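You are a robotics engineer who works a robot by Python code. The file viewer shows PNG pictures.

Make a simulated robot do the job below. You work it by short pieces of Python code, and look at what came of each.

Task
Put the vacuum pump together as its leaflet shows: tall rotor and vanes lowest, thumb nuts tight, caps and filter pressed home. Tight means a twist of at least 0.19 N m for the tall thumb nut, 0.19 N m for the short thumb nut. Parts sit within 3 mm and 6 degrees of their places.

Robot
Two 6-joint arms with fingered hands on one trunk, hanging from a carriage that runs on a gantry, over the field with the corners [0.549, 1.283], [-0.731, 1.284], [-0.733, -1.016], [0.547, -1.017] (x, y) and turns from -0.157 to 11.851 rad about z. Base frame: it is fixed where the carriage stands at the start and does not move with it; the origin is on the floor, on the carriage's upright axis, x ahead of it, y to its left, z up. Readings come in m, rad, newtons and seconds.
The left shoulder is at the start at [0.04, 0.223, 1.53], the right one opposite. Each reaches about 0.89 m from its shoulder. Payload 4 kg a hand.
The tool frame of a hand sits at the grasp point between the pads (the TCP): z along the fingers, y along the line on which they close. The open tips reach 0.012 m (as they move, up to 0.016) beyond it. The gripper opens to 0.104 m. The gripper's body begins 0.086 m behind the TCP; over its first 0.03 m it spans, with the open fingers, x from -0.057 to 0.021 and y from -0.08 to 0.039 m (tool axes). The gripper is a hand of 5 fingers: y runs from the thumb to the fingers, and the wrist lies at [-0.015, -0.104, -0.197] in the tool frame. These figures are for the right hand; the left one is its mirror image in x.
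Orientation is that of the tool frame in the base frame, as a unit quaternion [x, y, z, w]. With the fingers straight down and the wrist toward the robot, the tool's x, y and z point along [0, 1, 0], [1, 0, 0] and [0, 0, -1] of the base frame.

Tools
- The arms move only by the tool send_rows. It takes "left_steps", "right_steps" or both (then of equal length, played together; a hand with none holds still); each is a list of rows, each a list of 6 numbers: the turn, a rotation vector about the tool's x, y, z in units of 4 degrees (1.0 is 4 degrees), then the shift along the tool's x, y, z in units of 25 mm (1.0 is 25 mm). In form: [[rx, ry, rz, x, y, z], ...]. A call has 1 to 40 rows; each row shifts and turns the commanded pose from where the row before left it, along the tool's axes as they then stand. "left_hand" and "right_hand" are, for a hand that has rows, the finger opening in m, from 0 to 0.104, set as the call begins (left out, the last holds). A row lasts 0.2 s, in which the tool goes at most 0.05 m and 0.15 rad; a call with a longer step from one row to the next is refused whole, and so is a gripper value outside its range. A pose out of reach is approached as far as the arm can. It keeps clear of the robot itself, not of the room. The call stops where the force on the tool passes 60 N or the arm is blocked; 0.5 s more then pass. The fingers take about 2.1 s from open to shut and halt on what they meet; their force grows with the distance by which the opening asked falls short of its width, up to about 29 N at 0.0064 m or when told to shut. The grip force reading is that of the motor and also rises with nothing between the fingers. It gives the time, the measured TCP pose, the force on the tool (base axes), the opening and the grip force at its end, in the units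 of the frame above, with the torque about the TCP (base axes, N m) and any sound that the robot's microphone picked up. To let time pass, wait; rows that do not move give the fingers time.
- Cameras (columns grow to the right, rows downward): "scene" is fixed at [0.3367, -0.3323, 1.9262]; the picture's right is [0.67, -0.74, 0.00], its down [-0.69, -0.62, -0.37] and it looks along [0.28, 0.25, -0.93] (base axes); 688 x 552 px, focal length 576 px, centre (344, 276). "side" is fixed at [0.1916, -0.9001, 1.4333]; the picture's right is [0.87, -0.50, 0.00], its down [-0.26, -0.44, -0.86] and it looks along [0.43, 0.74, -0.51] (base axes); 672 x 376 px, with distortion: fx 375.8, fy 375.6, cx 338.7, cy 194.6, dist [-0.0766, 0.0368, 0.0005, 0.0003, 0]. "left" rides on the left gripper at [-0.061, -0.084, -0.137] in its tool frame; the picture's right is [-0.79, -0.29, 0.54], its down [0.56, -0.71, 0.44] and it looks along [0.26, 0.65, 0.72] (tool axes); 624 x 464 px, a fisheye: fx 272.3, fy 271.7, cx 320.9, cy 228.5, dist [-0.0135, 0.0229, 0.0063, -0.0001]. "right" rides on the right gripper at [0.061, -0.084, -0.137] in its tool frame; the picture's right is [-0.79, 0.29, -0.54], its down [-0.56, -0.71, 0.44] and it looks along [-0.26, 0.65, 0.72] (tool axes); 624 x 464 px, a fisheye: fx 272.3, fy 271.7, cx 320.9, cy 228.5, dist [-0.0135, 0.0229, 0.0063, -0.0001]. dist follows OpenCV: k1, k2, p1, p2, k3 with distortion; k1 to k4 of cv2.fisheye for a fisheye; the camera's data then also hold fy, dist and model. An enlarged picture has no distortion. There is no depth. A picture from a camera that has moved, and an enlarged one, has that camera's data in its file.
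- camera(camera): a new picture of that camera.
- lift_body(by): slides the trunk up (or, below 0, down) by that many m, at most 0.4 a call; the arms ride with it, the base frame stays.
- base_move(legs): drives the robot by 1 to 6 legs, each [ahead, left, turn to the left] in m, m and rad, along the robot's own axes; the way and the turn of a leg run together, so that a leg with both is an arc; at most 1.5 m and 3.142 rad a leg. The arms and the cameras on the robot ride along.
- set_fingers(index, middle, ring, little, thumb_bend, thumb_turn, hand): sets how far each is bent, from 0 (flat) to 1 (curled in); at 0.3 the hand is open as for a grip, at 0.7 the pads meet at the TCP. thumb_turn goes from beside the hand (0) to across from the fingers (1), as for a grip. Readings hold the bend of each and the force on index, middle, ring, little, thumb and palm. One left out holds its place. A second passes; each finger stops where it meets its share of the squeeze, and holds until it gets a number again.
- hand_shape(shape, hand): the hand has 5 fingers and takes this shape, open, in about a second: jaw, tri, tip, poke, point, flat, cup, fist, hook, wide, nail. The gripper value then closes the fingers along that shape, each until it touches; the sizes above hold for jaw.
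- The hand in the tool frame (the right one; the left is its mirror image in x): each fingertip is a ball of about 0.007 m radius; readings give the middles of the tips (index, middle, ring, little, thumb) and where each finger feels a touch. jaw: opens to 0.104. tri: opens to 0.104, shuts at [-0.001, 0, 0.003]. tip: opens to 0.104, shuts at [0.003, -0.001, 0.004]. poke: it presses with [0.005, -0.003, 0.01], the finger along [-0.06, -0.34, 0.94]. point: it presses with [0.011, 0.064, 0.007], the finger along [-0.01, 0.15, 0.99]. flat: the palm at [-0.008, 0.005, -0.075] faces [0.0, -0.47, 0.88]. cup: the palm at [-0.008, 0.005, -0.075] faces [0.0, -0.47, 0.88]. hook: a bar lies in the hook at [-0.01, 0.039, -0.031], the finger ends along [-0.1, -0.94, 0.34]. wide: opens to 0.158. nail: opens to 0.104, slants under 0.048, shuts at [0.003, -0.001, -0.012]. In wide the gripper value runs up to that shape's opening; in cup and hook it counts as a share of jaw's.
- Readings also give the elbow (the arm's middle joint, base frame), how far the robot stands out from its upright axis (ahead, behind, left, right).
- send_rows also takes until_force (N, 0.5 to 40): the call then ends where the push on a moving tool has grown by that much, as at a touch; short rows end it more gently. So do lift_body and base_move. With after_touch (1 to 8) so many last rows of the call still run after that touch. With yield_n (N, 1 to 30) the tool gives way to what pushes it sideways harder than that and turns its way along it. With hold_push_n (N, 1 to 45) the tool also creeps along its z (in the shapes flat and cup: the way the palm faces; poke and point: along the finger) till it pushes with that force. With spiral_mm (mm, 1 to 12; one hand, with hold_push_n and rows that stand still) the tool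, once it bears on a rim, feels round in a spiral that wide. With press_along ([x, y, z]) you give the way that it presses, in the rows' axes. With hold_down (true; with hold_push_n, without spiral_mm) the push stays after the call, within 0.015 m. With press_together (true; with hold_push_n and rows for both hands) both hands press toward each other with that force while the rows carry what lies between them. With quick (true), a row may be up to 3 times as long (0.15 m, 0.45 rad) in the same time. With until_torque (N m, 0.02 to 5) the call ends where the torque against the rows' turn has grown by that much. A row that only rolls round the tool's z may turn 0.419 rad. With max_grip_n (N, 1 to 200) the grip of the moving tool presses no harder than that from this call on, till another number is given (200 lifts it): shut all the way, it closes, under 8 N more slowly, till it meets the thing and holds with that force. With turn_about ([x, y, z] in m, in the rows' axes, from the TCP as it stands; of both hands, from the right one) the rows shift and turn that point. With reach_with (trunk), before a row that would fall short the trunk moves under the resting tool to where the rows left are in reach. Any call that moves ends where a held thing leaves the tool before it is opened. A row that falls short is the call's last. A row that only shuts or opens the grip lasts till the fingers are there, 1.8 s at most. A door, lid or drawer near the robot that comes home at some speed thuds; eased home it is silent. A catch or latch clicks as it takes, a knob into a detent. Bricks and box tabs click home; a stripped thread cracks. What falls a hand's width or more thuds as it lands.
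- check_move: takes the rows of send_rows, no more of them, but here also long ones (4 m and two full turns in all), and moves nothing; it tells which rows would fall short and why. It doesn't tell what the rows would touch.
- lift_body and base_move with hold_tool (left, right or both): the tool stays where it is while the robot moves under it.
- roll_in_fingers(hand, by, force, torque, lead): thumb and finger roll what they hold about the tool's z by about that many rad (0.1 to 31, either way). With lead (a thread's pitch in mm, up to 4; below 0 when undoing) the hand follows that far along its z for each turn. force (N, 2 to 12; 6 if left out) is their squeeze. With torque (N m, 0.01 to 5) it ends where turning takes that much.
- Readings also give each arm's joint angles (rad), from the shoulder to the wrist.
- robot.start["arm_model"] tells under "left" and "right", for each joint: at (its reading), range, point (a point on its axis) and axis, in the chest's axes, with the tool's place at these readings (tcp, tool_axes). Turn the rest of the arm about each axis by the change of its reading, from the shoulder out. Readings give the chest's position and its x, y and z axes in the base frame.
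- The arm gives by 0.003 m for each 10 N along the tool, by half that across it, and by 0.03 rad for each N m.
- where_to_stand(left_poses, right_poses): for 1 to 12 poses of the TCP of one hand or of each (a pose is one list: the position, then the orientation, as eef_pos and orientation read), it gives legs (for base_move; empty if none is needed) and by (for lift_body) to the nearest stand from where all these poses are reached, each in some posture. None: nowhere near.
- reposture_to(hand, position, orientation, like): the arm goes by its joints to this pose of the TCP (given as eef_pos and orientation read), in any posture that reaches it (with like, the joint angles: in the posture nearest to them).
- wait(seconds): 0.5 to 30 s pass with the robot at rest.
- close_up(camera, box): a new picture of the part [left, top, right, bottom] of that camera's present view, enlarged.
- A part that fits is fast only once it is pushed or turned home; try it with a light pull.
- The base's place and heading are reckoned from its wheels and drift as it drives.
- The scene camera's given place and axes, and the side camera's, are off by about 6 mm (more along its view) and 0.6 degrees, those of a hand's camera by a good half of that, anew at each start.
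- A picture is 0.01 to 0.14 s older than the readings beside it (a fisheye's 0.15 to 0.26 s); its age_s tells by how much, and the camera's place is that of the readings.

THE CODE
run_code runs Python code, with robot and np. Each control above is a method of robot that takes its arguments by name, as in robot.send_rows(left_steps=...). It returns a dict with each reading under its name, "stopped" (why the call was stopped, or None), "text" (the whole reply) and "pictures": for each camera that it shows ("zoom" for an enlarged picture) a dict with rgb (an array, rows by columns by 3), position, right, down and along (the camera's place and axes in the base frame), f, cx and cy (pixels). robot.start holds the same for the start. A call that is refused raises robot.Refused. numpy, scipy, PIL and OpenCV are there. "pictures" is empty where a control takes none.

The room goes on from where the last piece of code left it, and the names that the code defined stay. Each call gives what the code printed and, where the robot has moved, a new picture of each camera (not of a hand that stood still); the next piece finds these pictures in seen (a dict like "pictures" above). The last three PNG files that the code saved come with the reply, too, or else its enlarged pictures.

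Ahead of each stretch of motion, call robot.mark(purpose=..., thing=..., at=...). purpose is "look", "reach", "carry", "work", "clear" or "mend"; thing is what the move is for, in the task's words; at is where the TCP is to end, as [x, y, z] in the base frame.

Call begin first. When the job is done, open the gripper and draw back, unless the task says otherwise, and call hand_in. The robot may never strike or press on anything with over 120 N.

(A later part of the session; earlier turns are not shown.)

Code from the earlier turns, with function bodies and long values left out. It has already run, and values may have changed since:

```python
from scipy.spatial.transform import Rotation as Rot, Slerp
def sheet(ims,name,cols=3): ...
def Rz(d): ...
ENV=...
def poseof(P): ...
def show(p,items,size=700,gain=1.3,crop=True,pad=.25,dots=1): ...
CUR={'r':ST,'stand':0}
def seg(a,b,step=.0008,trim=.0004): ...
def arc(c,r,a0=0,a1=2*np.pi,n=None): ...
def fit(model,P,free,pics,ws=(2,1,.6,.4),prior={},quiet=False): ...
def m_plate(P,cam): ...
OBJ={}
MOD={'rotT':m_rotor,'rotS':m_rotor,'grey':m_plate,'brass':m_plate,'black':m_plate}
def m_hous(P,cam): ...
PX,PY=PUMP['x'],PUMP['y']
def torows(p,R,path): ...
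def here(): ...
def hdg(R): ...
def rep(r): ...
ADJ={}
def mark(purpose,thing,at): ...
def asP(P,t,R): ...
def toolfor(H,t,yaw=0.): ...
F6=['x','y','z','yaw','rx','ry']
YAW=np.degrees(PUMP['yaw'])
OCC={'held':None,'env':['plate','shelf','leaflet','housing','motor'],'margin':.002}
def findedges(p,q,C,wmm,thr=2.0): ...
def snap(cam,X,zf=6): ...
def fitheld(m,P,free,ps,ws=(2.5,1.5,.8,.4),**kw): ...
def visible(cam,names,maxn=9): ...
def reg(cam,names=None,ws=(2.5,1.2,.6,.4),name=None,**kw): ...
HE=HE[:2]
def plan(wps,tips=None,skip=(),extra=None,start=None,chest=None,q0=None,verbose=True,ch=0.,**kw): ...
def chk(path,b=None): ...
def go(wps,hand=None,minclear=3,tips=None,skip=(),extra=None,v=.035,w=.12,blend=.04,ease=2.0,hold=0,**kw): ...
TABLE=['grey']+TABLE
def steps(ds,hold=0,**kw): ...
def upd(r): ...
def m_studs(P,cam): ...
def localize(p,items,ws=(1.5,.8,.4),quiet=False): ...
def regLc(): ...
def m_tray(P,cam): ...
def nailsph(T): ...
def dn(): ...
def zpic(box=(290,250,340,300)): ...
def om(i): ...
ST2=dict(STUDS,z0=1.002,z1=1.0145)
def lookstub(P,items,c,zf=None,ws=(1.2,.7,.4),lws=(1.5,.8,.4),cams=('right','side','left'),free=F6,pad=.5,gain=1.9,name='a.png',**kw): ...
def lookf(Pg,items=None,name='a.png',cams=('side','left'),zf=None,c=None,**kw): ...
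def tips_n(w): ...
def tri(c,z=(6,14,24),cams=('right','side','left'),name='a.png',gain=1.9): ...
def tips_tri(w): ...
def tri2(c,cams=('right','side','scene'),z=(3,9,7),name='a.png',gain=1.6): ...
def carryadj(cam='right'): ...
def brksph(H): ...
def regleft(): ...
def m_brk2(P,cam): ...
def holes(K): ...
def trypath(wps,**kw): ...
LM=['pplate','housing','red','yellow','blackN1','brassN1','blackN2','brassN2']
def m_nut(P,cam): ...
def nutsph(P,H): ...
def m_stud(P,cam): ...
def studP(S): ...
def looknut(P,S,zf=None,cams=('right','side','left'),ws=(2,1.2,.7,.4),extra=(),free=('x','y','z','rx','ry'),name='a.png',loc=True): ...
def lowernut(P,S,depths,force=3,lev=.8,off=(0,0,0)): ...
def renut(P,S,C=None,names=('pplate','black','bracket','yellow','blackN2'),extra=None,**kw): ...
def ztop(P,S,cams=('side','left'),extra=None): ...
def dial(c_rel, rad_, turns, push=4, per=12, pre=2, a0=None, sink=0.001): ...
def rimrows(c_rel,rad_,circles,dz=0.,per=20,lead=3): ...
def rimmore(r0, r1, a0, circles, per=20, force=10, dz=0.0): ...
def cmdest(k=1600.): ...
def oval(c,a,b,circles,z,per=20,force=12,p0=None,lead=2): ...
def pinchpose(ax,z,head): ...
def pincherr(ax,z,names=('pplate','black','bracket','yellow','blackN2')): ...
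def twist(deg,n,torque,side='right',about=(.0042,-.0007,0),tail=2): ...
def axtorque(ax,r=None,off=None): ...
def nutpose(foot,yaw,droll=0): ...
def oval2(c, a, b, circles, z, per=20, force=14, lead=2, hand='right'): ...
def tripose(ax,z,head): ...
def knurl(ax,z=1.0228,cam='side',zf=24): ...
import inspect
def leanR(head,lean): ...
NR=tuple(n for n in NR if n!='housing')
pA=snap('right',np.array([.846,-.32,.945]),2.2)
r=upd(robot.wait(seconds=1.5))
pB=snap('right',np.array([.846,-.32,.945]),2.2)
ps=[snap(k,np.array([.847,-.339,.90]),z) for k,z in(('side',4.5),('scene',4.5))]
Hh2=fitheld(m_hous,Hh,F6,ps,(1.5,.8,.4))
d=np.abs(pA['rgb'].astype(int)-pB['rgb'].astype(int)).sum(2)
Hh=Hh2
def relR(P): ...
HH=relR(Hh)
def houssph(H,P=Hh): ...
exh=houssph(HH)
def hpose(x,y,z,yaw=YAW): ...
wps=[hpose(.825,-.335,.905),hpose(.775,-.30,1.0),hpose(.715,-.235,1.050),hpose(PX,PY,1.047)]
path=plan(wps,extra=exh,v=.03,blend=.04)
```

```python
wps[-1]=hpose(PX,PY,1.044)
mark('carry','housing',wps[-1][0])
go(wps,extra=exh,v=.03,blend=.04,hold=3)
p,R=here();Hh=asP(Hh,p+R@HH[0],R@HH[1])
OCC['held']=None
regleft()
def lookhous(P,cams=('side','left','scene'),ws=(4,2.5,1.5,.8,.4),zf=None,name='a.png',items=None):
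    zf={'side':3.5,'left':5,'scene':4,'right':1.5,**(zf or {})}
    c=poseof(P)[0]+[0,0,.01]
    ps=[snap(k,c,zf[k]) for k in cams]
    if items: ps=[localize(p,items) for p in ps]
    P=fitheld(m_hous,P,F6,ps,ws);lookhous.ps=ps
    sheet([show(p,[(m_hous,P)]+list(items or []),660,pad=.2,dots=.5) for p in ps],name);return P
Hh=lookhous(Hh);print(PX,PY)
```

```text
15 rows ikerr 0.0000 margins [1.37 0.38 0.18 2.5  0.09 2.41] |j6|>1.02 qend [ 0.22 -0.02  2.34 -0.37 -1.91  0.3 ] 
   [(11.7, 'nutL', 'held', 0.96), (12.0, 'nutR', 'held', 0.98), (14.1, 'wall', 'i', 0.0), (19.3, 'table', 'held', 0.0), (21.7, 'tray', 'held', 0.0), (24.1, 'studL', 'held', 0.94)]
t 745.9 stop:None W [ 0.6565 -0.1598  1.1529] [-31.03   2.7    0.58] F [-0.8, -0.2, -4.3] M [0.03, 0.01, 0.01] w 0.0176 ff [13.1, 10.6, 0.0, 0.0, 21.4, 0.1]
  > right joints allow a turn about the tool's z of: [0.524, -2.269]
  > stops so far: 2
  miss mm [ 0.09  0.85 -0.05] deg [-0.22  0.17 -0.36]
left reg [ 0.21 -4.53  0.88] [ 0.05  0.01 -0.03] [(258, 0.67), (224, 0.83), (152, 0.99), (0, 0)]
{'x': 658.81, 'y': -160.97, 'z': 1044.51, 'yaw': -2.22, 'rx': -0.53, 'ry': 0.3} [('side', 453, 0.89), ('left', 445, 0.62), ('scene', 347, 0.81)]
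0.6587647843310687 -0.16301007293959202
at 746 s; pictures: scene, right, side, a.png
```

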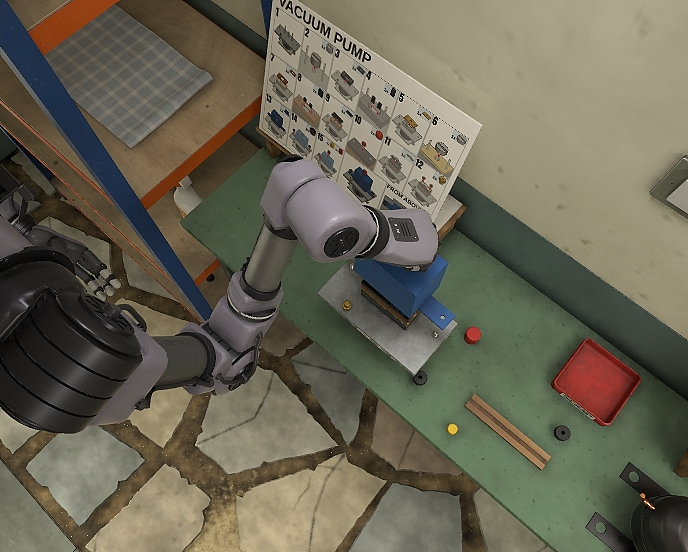

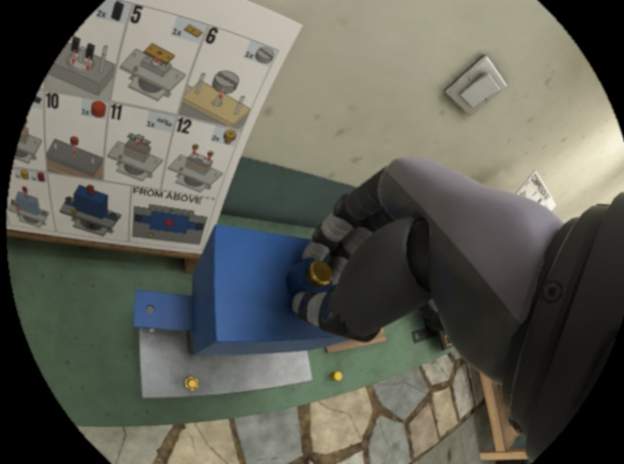

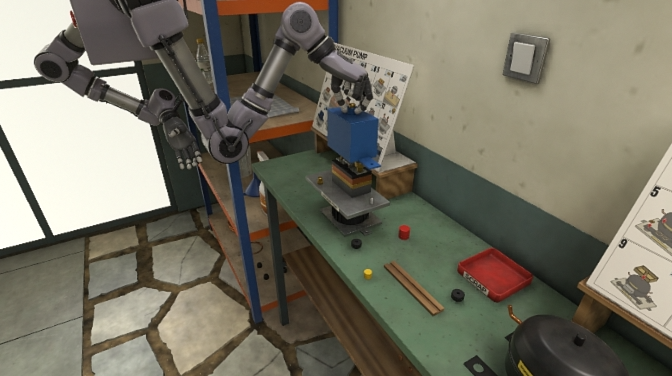

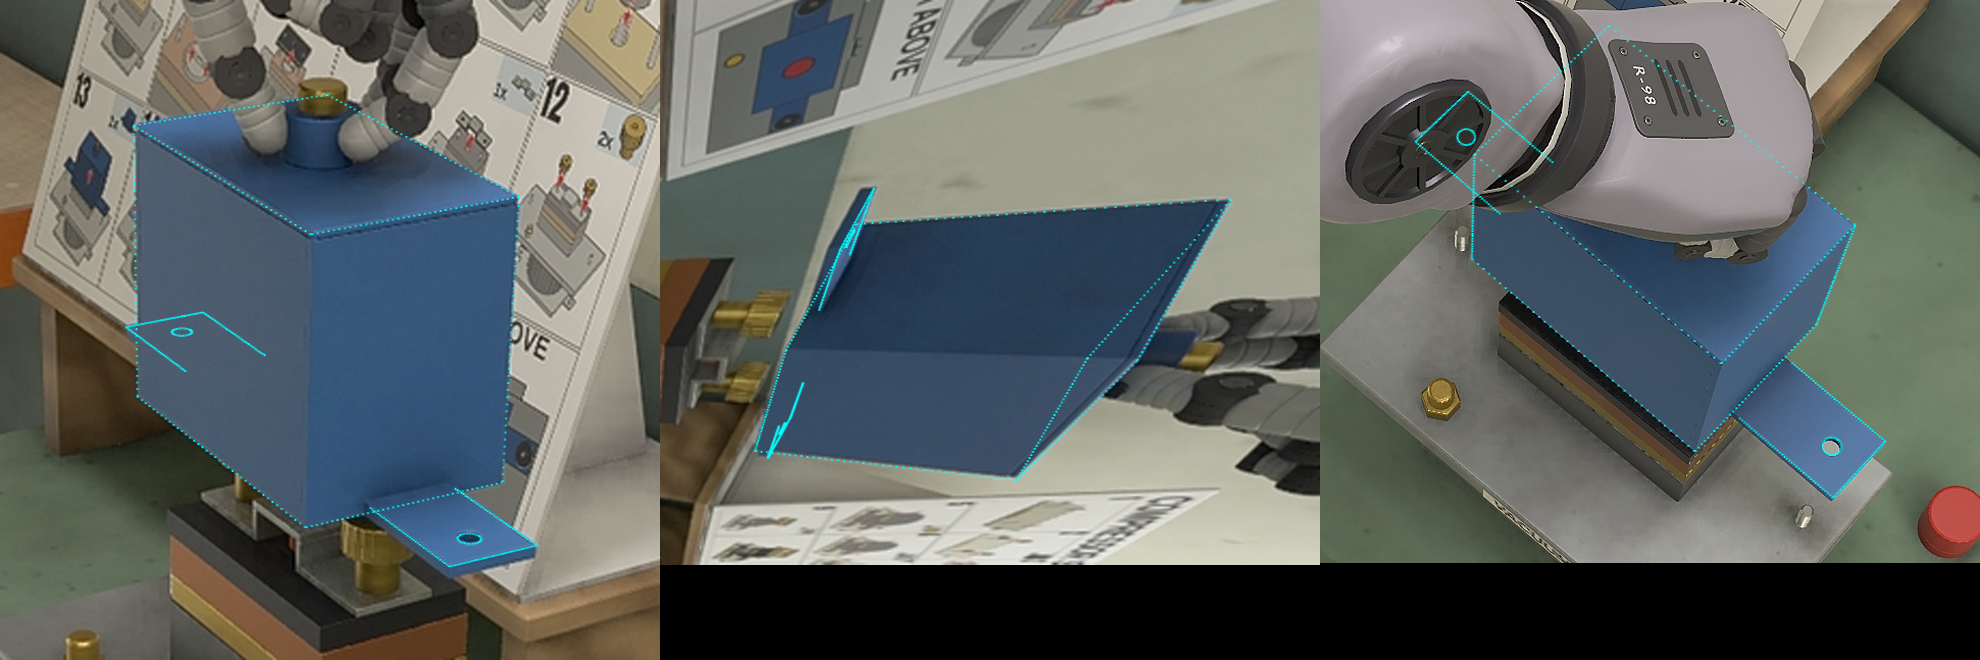

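```python
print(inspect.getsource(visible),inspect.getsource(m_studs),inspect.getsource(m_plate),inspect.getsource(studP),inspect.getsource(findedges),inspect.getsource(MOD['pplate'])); print(OBJ['pplate'],MOD.keys(),ST2,OCC.keys())
print([(round(e['t']),np.round((e['a']['pose'][0])*1000,1)) for e in HE if e['cam']=='left'][-6:])
lookhous(Hh,cams=('side','scene'),ws=(1.5,.8,.4));
```

```text
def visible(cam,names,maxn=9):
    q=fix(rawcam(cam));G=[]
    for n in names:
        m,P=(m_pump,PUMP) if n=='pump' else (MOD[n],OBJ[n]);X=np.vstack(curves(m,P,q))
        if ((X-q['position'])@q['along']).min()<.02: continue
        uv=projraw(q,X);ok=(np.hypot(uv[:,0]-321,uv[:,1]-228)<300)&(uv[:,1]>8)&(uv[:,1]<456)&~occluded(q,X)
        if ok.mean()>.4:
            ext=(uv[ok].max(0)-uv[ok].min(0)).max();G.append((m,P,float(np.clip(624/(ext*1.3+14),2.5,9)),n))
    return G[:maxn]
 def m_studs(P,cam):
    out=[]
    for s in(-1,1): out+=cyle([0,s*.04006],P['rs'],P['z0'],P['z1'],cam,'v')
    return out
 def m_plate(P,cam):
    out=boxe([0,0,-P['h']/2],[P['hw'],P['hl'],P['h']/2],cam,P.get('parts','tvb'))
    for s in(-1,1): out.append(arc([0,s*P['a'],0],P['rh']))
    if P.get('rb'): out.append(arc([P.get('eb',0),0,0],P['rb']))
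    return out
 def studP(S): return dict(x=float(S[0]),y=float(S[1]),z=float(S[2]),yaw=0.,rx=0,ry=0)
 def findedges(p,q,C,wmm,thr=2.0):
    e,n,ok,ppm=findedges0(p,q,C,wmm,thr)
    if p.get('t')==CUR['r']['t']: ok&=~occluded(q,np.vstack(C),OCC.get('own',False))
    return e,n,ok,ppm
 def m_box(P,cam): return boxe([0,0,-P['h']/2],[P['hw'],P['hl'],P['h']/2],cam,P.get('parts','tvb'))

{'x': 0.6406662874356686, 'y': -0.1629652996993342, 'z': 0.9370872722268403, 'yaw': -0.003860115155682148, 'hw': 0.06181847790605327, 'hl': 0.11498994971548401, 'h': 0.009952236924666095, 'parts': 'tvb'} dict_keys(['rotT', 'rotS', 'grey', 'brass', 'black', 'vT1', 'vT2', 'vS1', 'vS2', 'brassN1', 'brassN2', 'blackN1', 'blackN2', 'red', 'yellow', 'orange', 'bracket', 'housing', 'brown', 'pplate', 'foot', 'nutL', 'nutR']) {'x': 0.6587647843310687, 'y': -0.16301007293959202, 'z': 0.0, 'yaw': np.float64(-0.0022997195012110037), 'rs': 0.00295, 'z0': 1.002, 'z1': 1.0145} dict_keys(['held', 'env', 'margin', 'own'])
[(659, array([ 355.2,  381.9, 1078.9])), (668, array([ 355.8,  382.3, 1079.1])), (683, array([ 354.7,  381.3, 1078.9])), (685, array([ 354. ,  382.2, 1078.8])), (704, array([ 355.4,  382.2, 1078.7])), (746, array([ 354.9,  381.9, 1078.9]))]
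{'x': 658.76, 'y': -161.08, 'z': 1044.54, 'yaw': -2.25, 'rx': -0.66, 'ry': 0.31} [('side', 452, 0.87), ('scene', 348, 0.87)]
at 746 s; pictures: a.png
```

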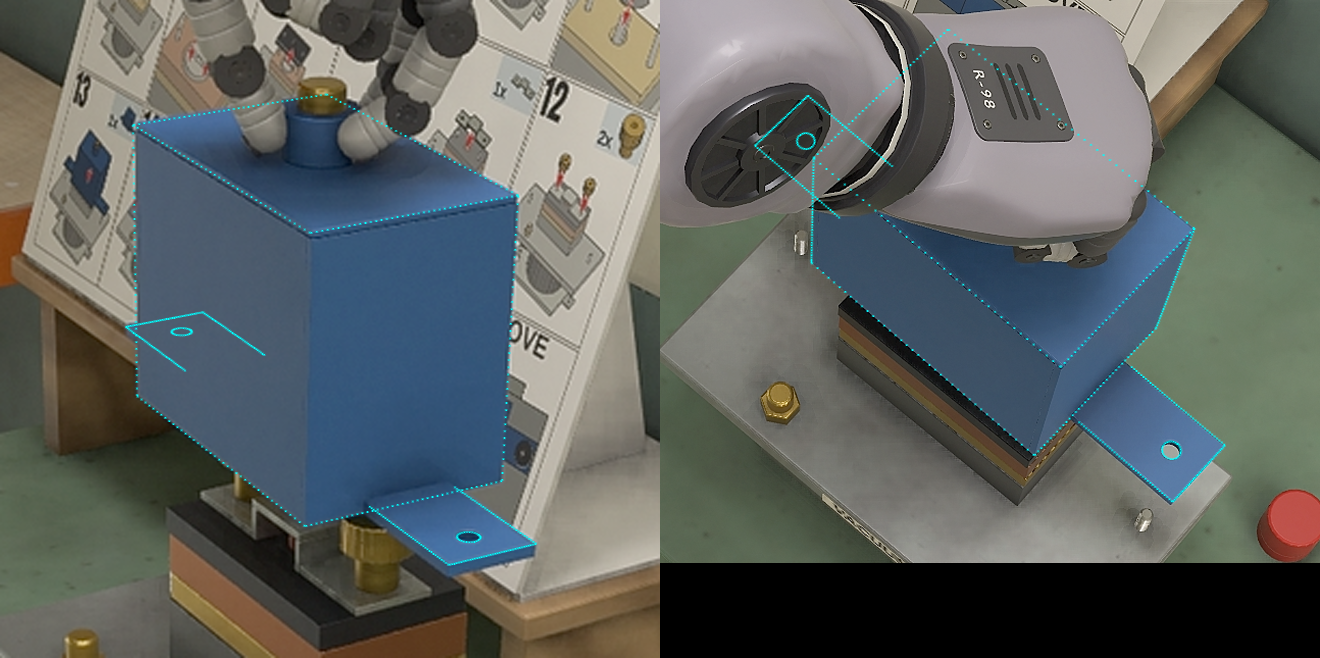

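```python
SS={}
ims=[]
for n,s in(('L',1),('R',-1)):
    S=np.array([PX+s*.0985*np.sin(np.radians(.13)),PY+s*.0985,.954])
    cams={'L':(('scene',22),('left',22)),'R':(('scene',22),('side',22),('left',24))}[n]
    ps=[snap(k,S-[0,0,.006],z) for k,z in cams]
    P=fit(m_stud,studP(S),('x','y','z'),ps,(1.5,1,.6,.4),prior={'z':.001});SS[n]=poseof(P)[0]
    ims+=[show(p,[(m_stud,P)],390,pad=.6,dots=.6) for p in ps]
sheet(ims,'a.png',5);print(SS,np.linalg.norm(SS['L']-SS['R']))
```

```text
{'x': 658.69, 'y': -64.94, 'z': 953.42} [('scene', 5, 1.0), ('left', 18, 0.72)]
{'x': 658.8, 'y': -260.93, 'z': 953.31} [('scene', 34, 0.68), ('side', 25, 0.76), ('left', 0, 0)]
{'L': array([ 0.6587, -0.0649,  0.9534]), 'R': array([ 0.6588, -0.2609,  0.9533])} 0.19599461292185785
at 746 s; pictures: a.png
```

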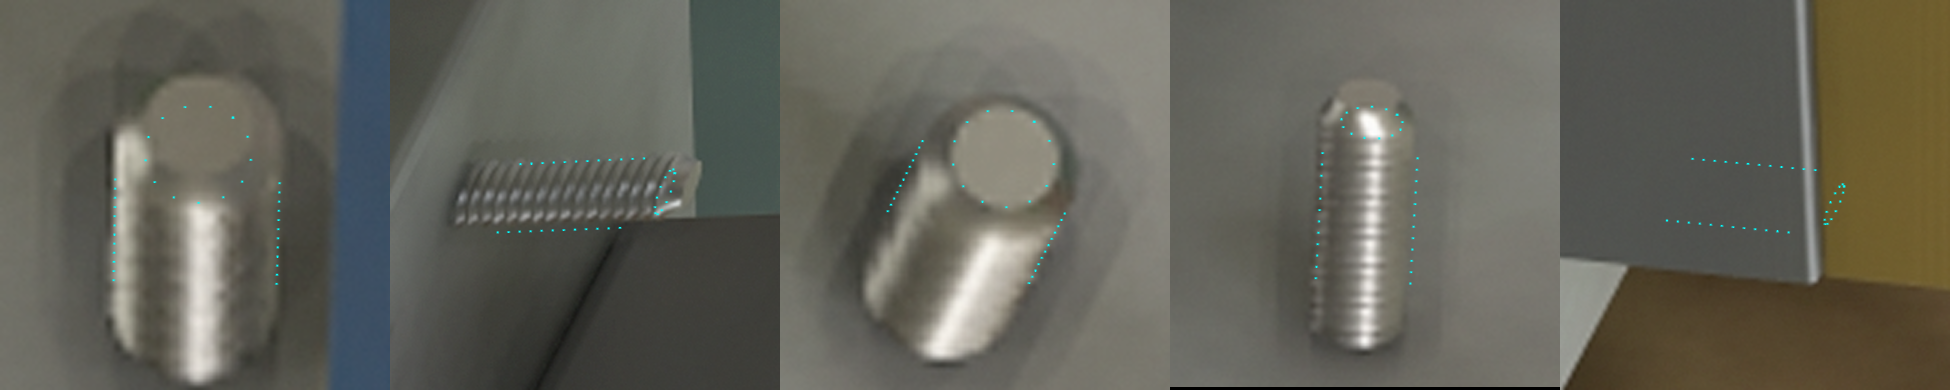

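```python
ims=[]
for n,s in(('L',1),('R',-1)):
    S=np.array([PX+s*.0982*np.sin(np.radians(.13)),PY+s*.0982,.9556])
    cams={'L':(('scene',22),('left',22)),'R':(('scene',22),('side',22))}[n]
    ps=[snap(k,S-[0,0,.006],z) for k,z in cams]
    P=fit(m_stud,studP(S),('x','y','z'),ps,(.9,.6,.4),prior={'z':.0005});SS[n]=poseof(P)[0]
    ims+=[show(p,[(m_stud,P)],450,pad=.6,dots=.6) for p in ps]
sheet(ims,'a.png',4);print(SS,np.linalg.norm(SS['L']-SS['R']));print(here(),CUR['r']['t'])
```

```text
{'x': 658.28, 'y': -63.17, 'z': 955.56} [('scene', 0, 0), ('left', 16, 0.81)]
{'x': 658.2, 'y': -261.13, 'z': 955.57} [('scene', 38, 0.71), ('side', 30, 0.77)]
{'L': array([ 0.6583, -0.0632,  0.9556]), 'R': array([ 0.6582, -0.2611,  0.9556])} 0.19795618500090037
(array([ 0.6565, -0.1598,  1.1529]), array([[ 0.515 ,  0.856 ,  0.0456],
       [ 0.8571, -0.5148, -0.0156],
       [ 0.0101,  0.0471, -0.9988]])) 745.9
at 746 s; pictures: a.png
```

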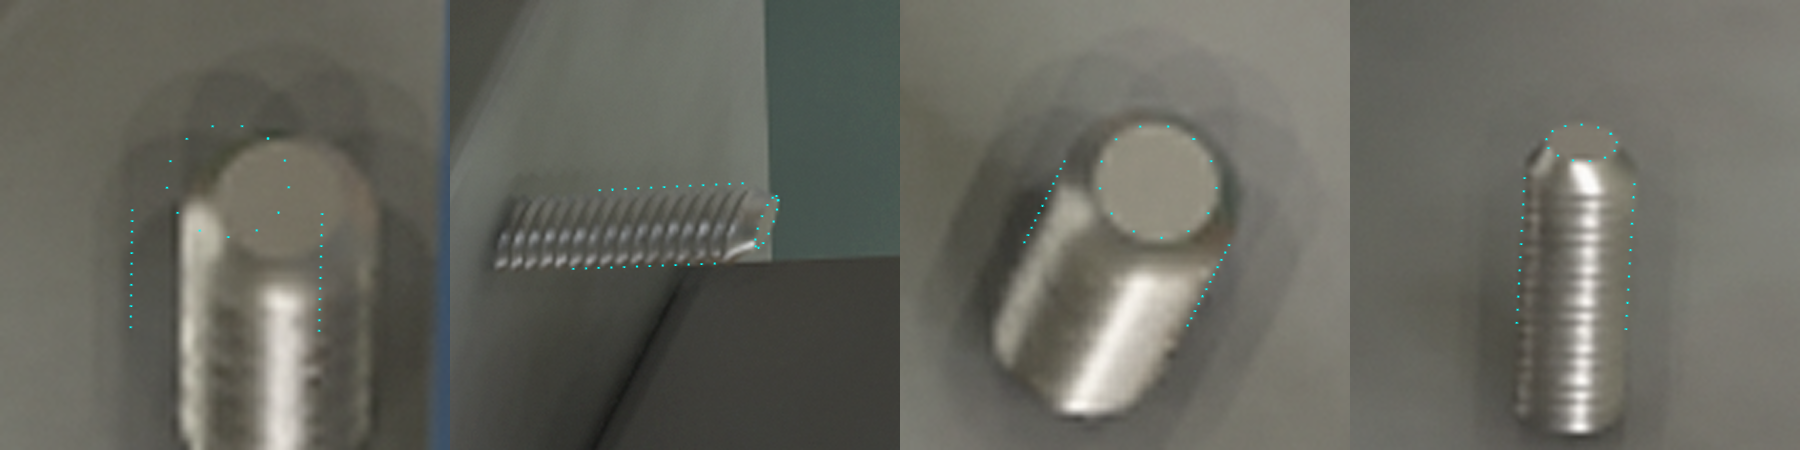

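```python
SS={'L':np.array([.6590,-.06475,.9556]),'R':np.array([.6583,-.26115,.9556])};HC=(SS['L']+SS['R'])/2;HY=-.2
HH=relR(Hh)
p1,R1=toolfor(HH,[HC[0],HC[1],1.039],HY);p0,R0n=here();print((p1-p0)*1000,hdg(R1))
sl=Slerp([0,1],Rot.from_matrix([R0n,R1]))
pts=[(p0+(p1-p0)*a,sl(a).as_matrix()) for a in(.35,.8)]+[(p1-[0,0,d/1000],R1) for d in(2,10,20,31,42,53,63,70,74.5)]
print(chk(pts))
mark('carry','housing',pts[-1][0]-[0,0,.022])
r=upd(robot.send_rows(right_steps=torows(p0,R0n,pts)+[[0.]*6]*2,until_force=4));rep(r)
p,R=here();Hh=asP(Hh,p+R@HH[0],R@HH[1]);print({k:round(Hh[k],4) for k in F6})
Hh=lookhous(Hh,zf={'side':4,'left':5,'scene':4.5},items=[(MOD['pplate'],OBJ['pplate'])])
def holes(P):
    t,R=poseof(P);return {n:np.round((t+R@[0,s*P['a'],-P['t']]-SS[n])*1000,2) for n,s in(('L',1),('R',-1))}
print(holes(Hh))
```

```text
[-0.7292 -3.0789 -5.5127] [-29.037    2.6816   1.19  ]
every row is in reach
t 750.0 stop:None W [ 0.6576 -0.1609  1.0725] [-29.05   2.84   1.66] F [0.0, 0.2, -4.0] M [0.01, -0.03, 0.02] w 0.0176 ff [13.3, 11.3, 0.0, 0.0, 21.3, 0.0]
  > right joints allow a turn about the tool's z of: [1.222, -2.269]
  > stops so far: 2
{'x': 0.6612, 'y': -0.1603, 'z': 0.9641, 'yaw': -0.0033, 'rx': 0.0058, 'ry': -0.0063}
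side local shift mm [-0.05 -0.06] 215 0.75
left local shift mm [0.51 0.37] 219 0.71
scene local shift mm [-0.58  1.01] 110 0.67
{'x': 660.03, 'y': -162.8, 'z': 965.68, 'yaw': 1.09, 'rx': 0.71, 'ry': -0.79} [('side', 451, 0.8), ('left', 401, 0.62), ('scene', 331, 0.84)]
{'L': array([-0.79,  0.19,  7.27]), 'R': array([3.66, 0.2 , 4.89])}
at 750 s; pictures: scene, right, side, a.png
```

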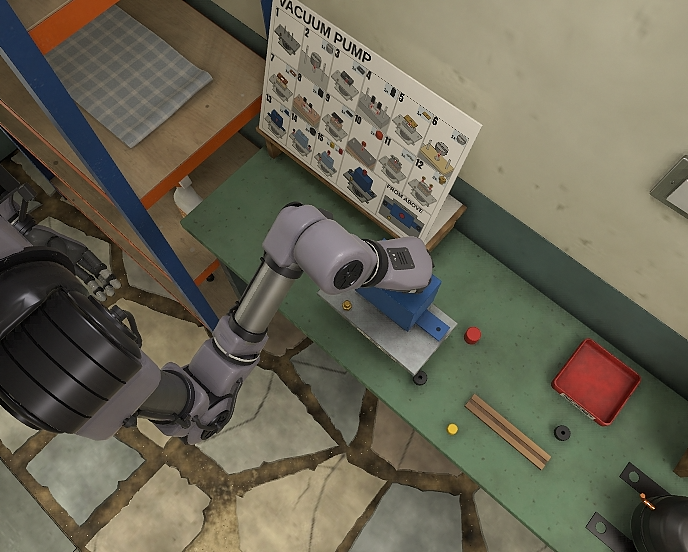

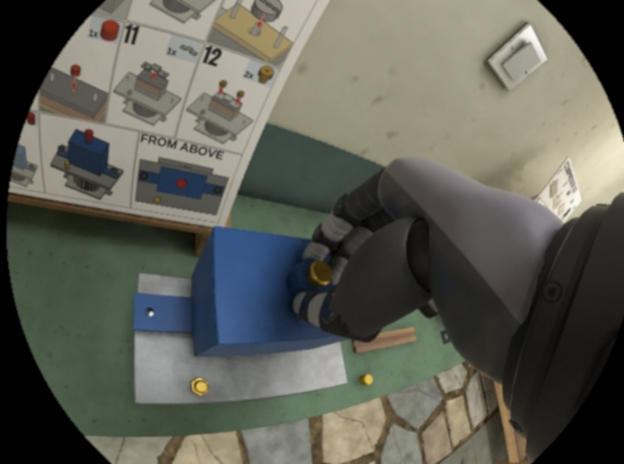

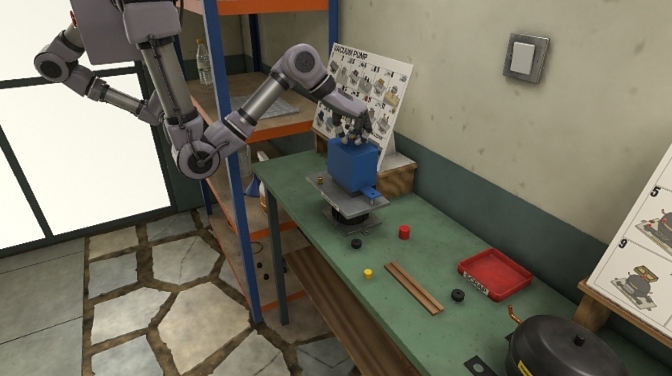

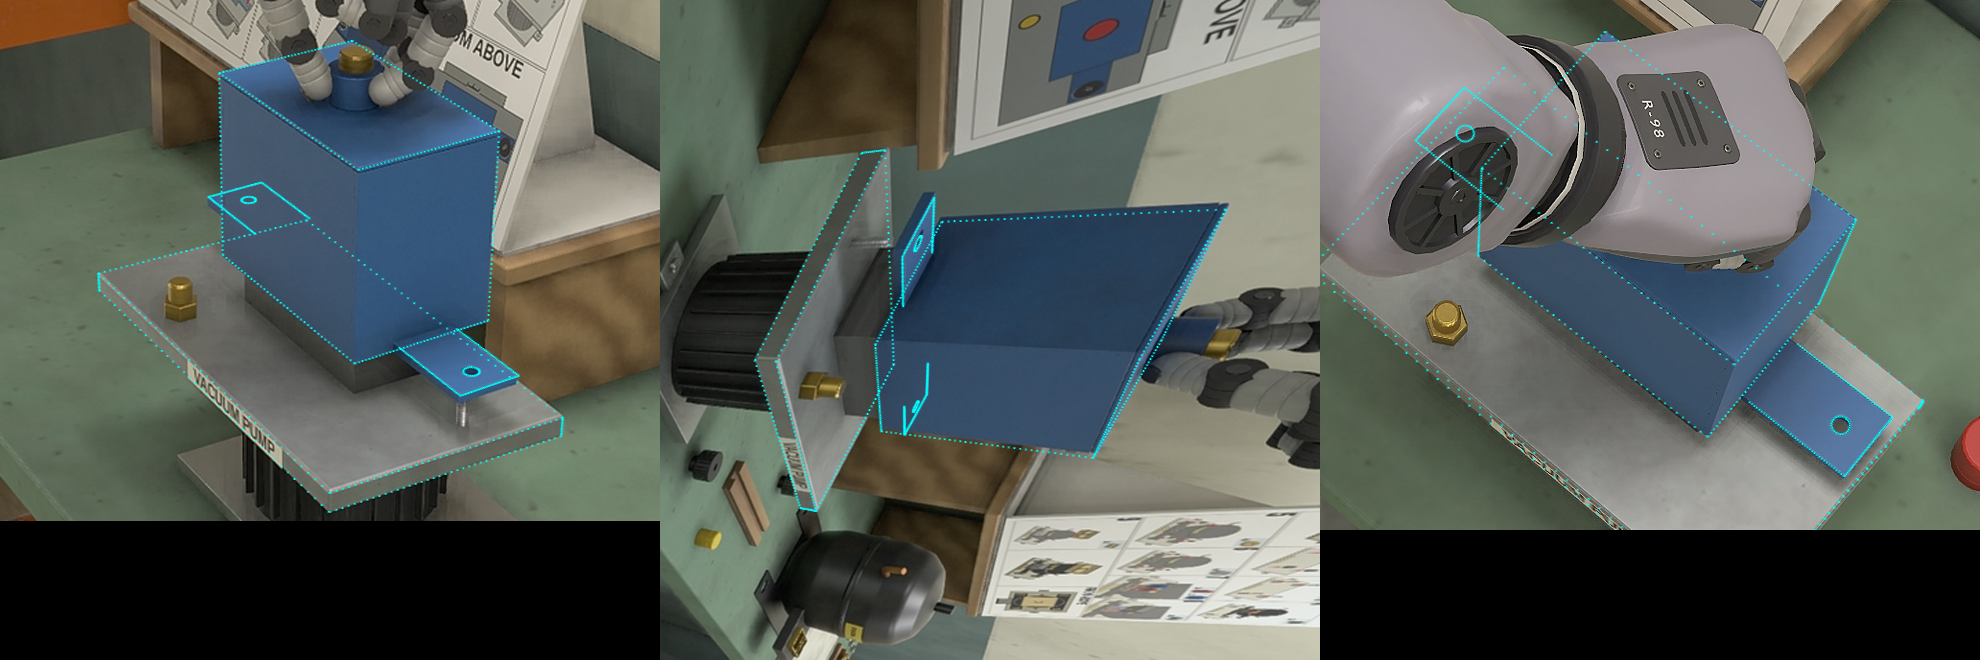

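```python
Ha=lookhous(Hh,cams=('side','scene'),ws=(1.5,.8,.4),zf={'side':4.5,'scene':5});print(holes(Ha))
def m_flange(P,cam):
    s=P['s'];out=[arc([0,s*P['a'],0],P['rh']),seg([-P['fw'],s*P['fl'],0],[P['fw'],s*P['fl'],0])]
    for t in(-1,1): out.append(seg([t*P['fw'],s*(P['hl']+.012),0],[t*P['fw'],s*P['fl'],0]))
    return out
def lookholes(P,zr=4):
    ims=[]
    for n,s,cams in(('L',1,(('left',16),('right',zr))),('R',-1,(('side',14),('scene',14)))):
        for k,z in cams:
            p=snap(k,SS[n]+[0,0,.003],z);ims.append(show(p,[(m_flange,dict(P,s=s)),(m_stud,studP(SS[n]))],480,pad=.05,dots=.5,gain=1.6))
    sheet(ims,'b.png',4)
OCC['held']=None;ADJ.pop('right',None)
reg('right',['pplate','yellow'],prior=(.006,.004),ws=(4,2.5,1.2,.6,.4))
lookholes(Ha)
```

```text
{'x': 660.06, 'y': -161.8, 'z': 965.06, 'yaw': 1.18, 'rx': 0.63, 'ry': -0.67} [('side', 453, 0.86), ('scene', 332, 0.87)]
{'L': array([-0.92,  1.18,  6.51]), 'R': array([3.83, 1.2 , 4.4 ])}
['pplate', 'yellow']
right reg [-2.21 -1.39  1.84] [ 0.09 -0.1   0.08] [(95, 0.96), (126, 1.0)]
at 750 s; pictures: a.png, b.png
```

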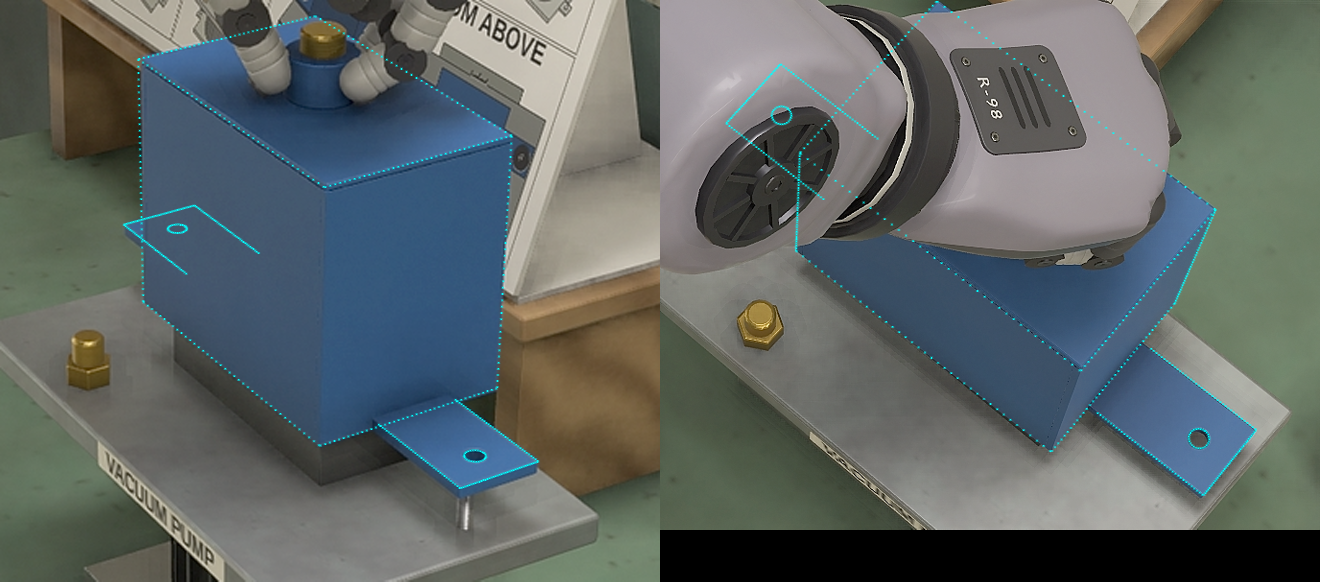

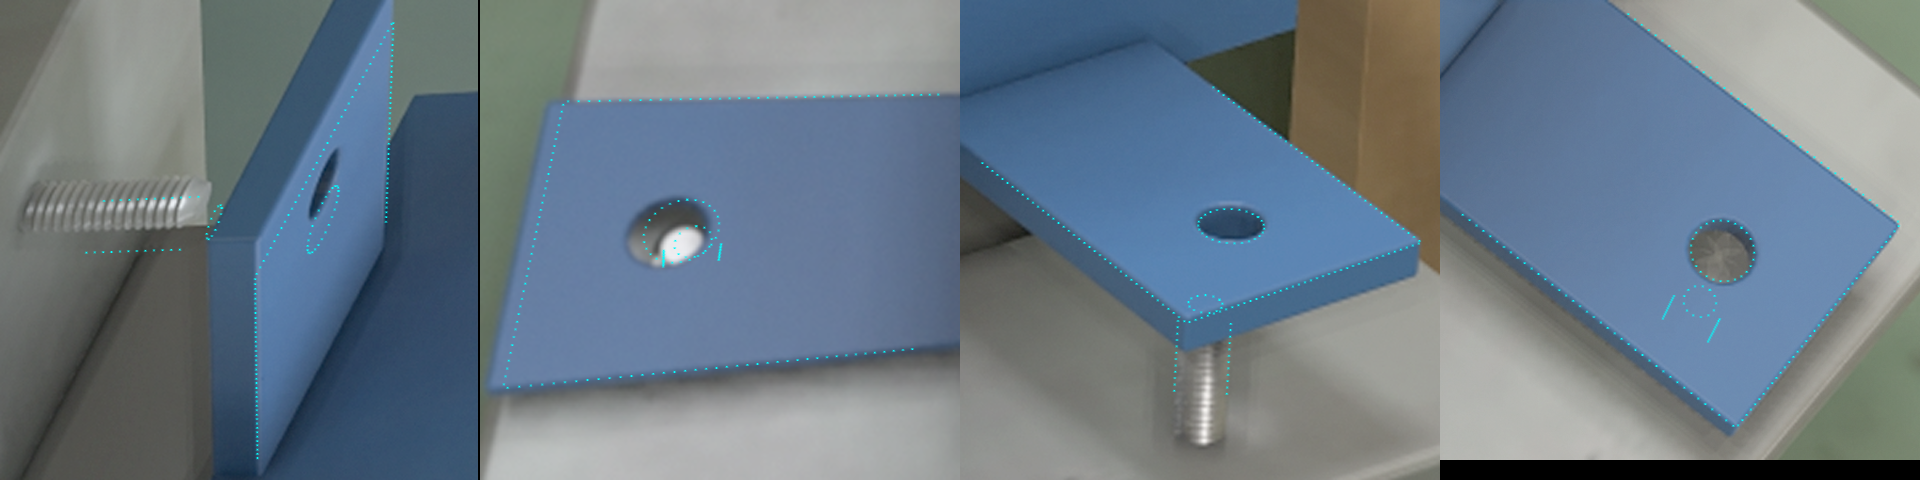

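```python
Hh=Ha
def movehous(P,z,yaw=HY,lev=.8,n=3,hold=2,off=(0,0),**kw):
    t,R=poseof(P);rv=Rot.from_matrix(Rz(yaw)@R.T).as_rotvec()*[lev,lev,1];D=Rot.from_rotvec(rv).as_matrix();p0,R0n=here()
    tn=np.array([HC[0]+off[0]/1000,HC[1]+off[1]/1000,z]);p1=tn+D@(p0-t);R1=D@R0n;sl=Slerp([0,1],Rot.from_matrix([R0n,R1]))
    s=(1-np.cos(np.pi*np.arange(1,n+1)/n))/4+np.arange(1,n+1)/n/2
    H=relR(P)
    r=upd(robot.send_rows(right_steps=torows(p0,R0n,[(p0+(p1-p0)*a,sl(min(a,1)).as_matrix()) for a in s])+[[0.]*6]*hold,**kw));rep(r)
    p,R=here();return asP(P,p+R@H[0],R@H[1])
Hh=movehous(Hh,.962,yaw=0.,until_force=4)
Hh=lookhous(Hh,cams=('side','scene'),ws=(2.5,1.5,.8,.4),zf={'side':4.5,'scene':5});print(holes(Hh))
carryadj();reg('right',['pplate','yellow'],prior=(.004,.003),ws=(2.5,1.2,.6,.4));regleft()
lookholes(Hh)
```

```text
t 751.2 stop:None W [ 0.6571 -0.1625  1.0687] [-29.85   2.42   0.98] F [0.0, -0.1, -4.3] M [0.01, 0.01, 0.01] w 0.0176 ff [13.2, 11.4, 0.0, 0.1, 21.4, 0.0]
  > right joints allow a turn about the tool's z of: [1.222, -2.269]
  > stops so far: 2
{'x': 658.72, 'y': -163.68, 'z': 960.99, 'yaw': 0.17, 'rx': 0.21, 'ry': 0.16} [('side', 450, 0.9), ('scene', 331, 0.86)]
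{'L': array([-0.59, -0.69,  1.74]), 'R': array([ 0.7 , -0.73,  1.03])}
['pplate', 'yellow']
right reg [ 0.98  0.54 -0.81] [-0.01 -0.06  0.07] [(105, 0.97), (126, 0.98)]
left reg [ 0.39 -4.64  0.96] [ 0.04  0.04 -0.03] [(2, 1.0), (223, 0.79), (152, 0.99), (0, 0)]
at 751 s; pictures: scene, right, side, a.png, b.png
```

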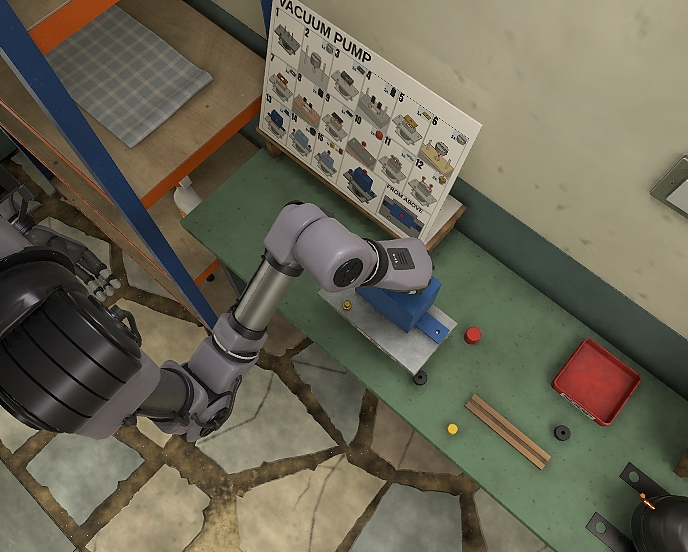

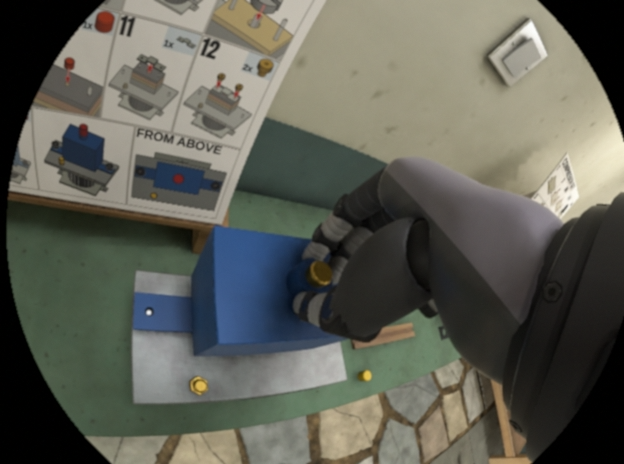

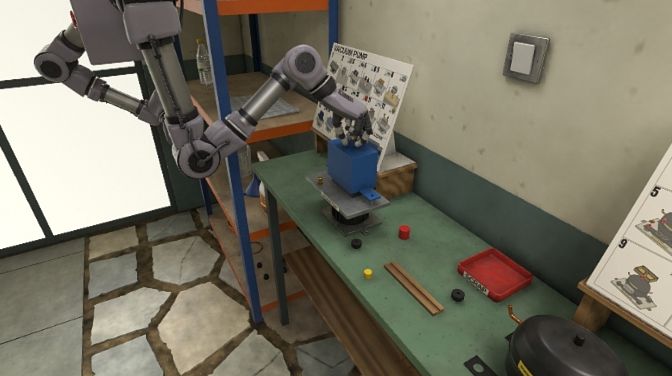

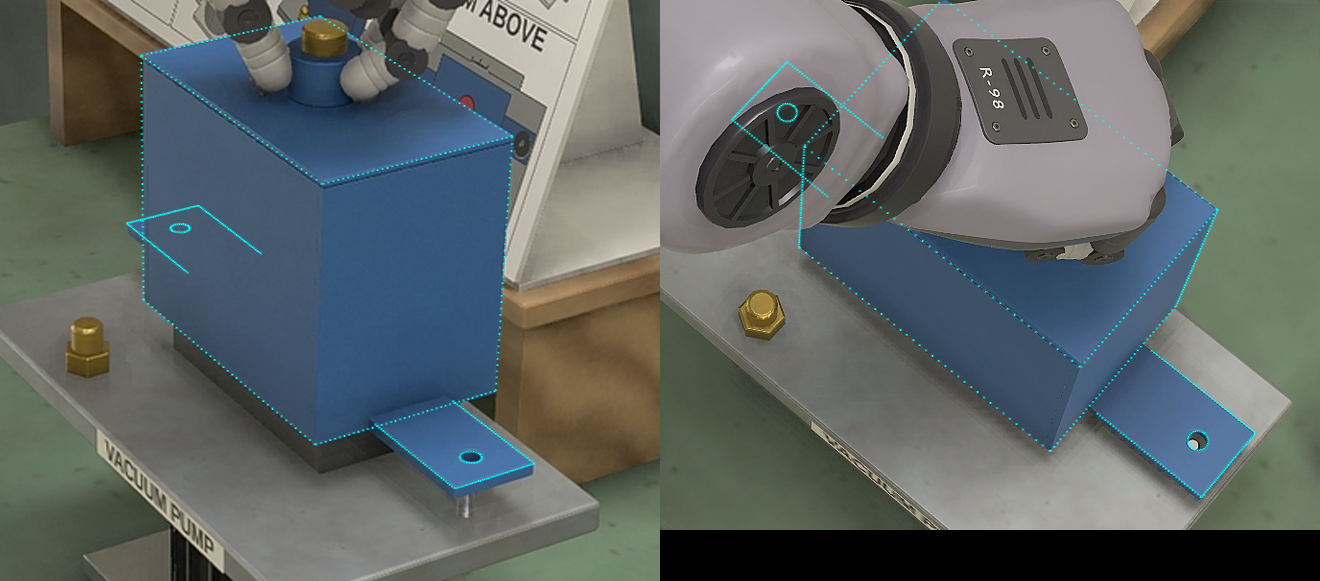

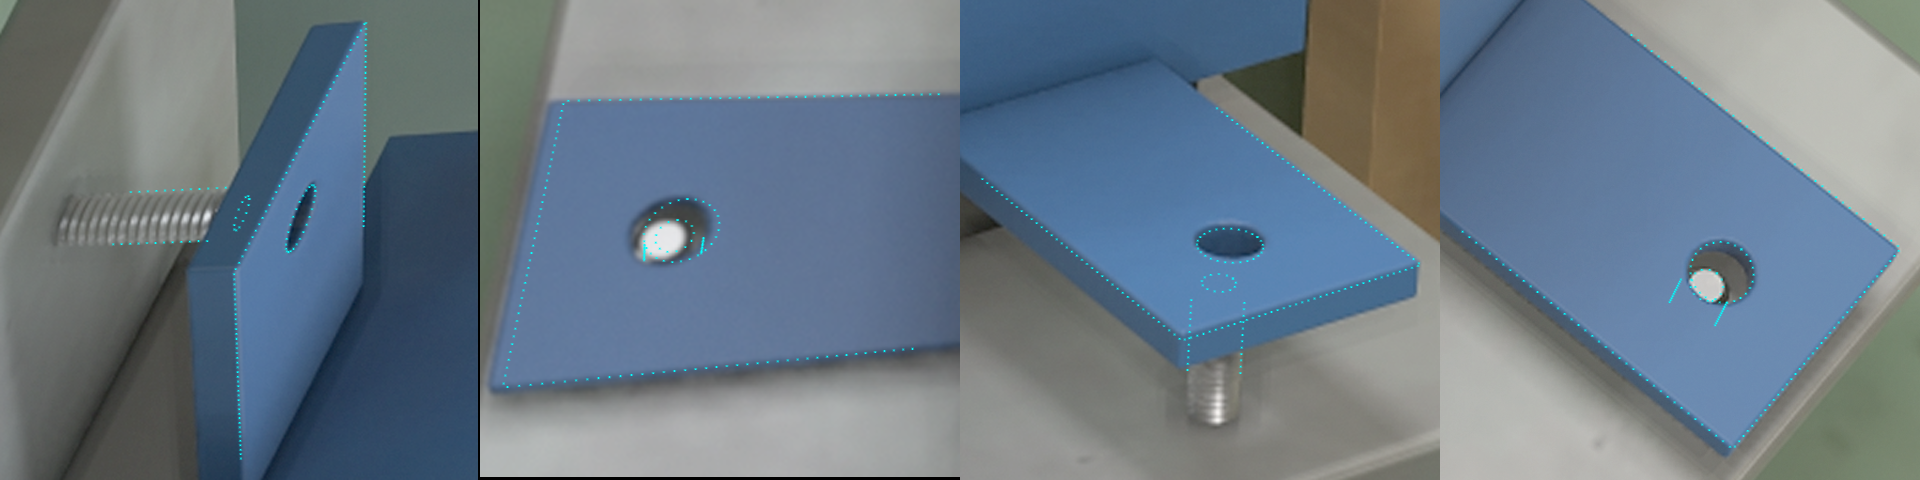

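```python
HH=relR(Hh);p0,R0n=here();R1=Rz(-.3)@R0n
pts=[(p0+np.array([0,.0005,-d/1000]),R1) for d in(1.2,3.5,6.5,10,13.5,16,18,19.5,21)]
mark('carry','housing',p0+[0,.0005,-.0187])
r=upd(robot.send_rows(right_steps=torows(p0,R0n,pts)+[[0.]*6]*2,until_force=5));rep(r)
p,R=here();Hh=asP(Hh,p+R@HH[0],R@HH[1])
Hh=lookhous(Hh,cams=('side','scene'),ws=(2.5,1.5,.8,.4),zf={'side':4.5,'scene':5});print(holes(Hh))
carryadj();lookholes(Hh)
```

```text
t 753.7 stop:stopped in row 10 (right hand): the force on the tool changed by as much as was asked; the commanded pose now lies on the row's line, as far along as the tool got W [ 0.6565 -0.1622  1.051 ] [-30.36   2.36   0.89] F [0.5, -0.3, -2.2] M [0.01, -0.04, -0.03] w 0.0177 ff [14.0, 11.7, 0.0, 0.0, 22.5, 0.1]
  > right joints allow a turn about the tool's z of: [1.222, -2.269]
  > stops so far: 2
  > stopped in row 10 (right hand): the force on the tool changed by as much as was asked; the commanded pose now lies on the row's line, as far along as the tool got
{'x': 659.0, 'y': -163.48, 'z': 942.95, 'yaw': -0.44, 'rx': 0.04, 'ry': -0.34} [('side', 446, 0.88), ('scene', 328, 0.84)]
{'L': array([  0.79,  -0.51, -16.57]), 'R': array([ -0.03,  -0.54, -16.72])}
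at 754 s; pictures: scene, right, side, a.png, b.png
```

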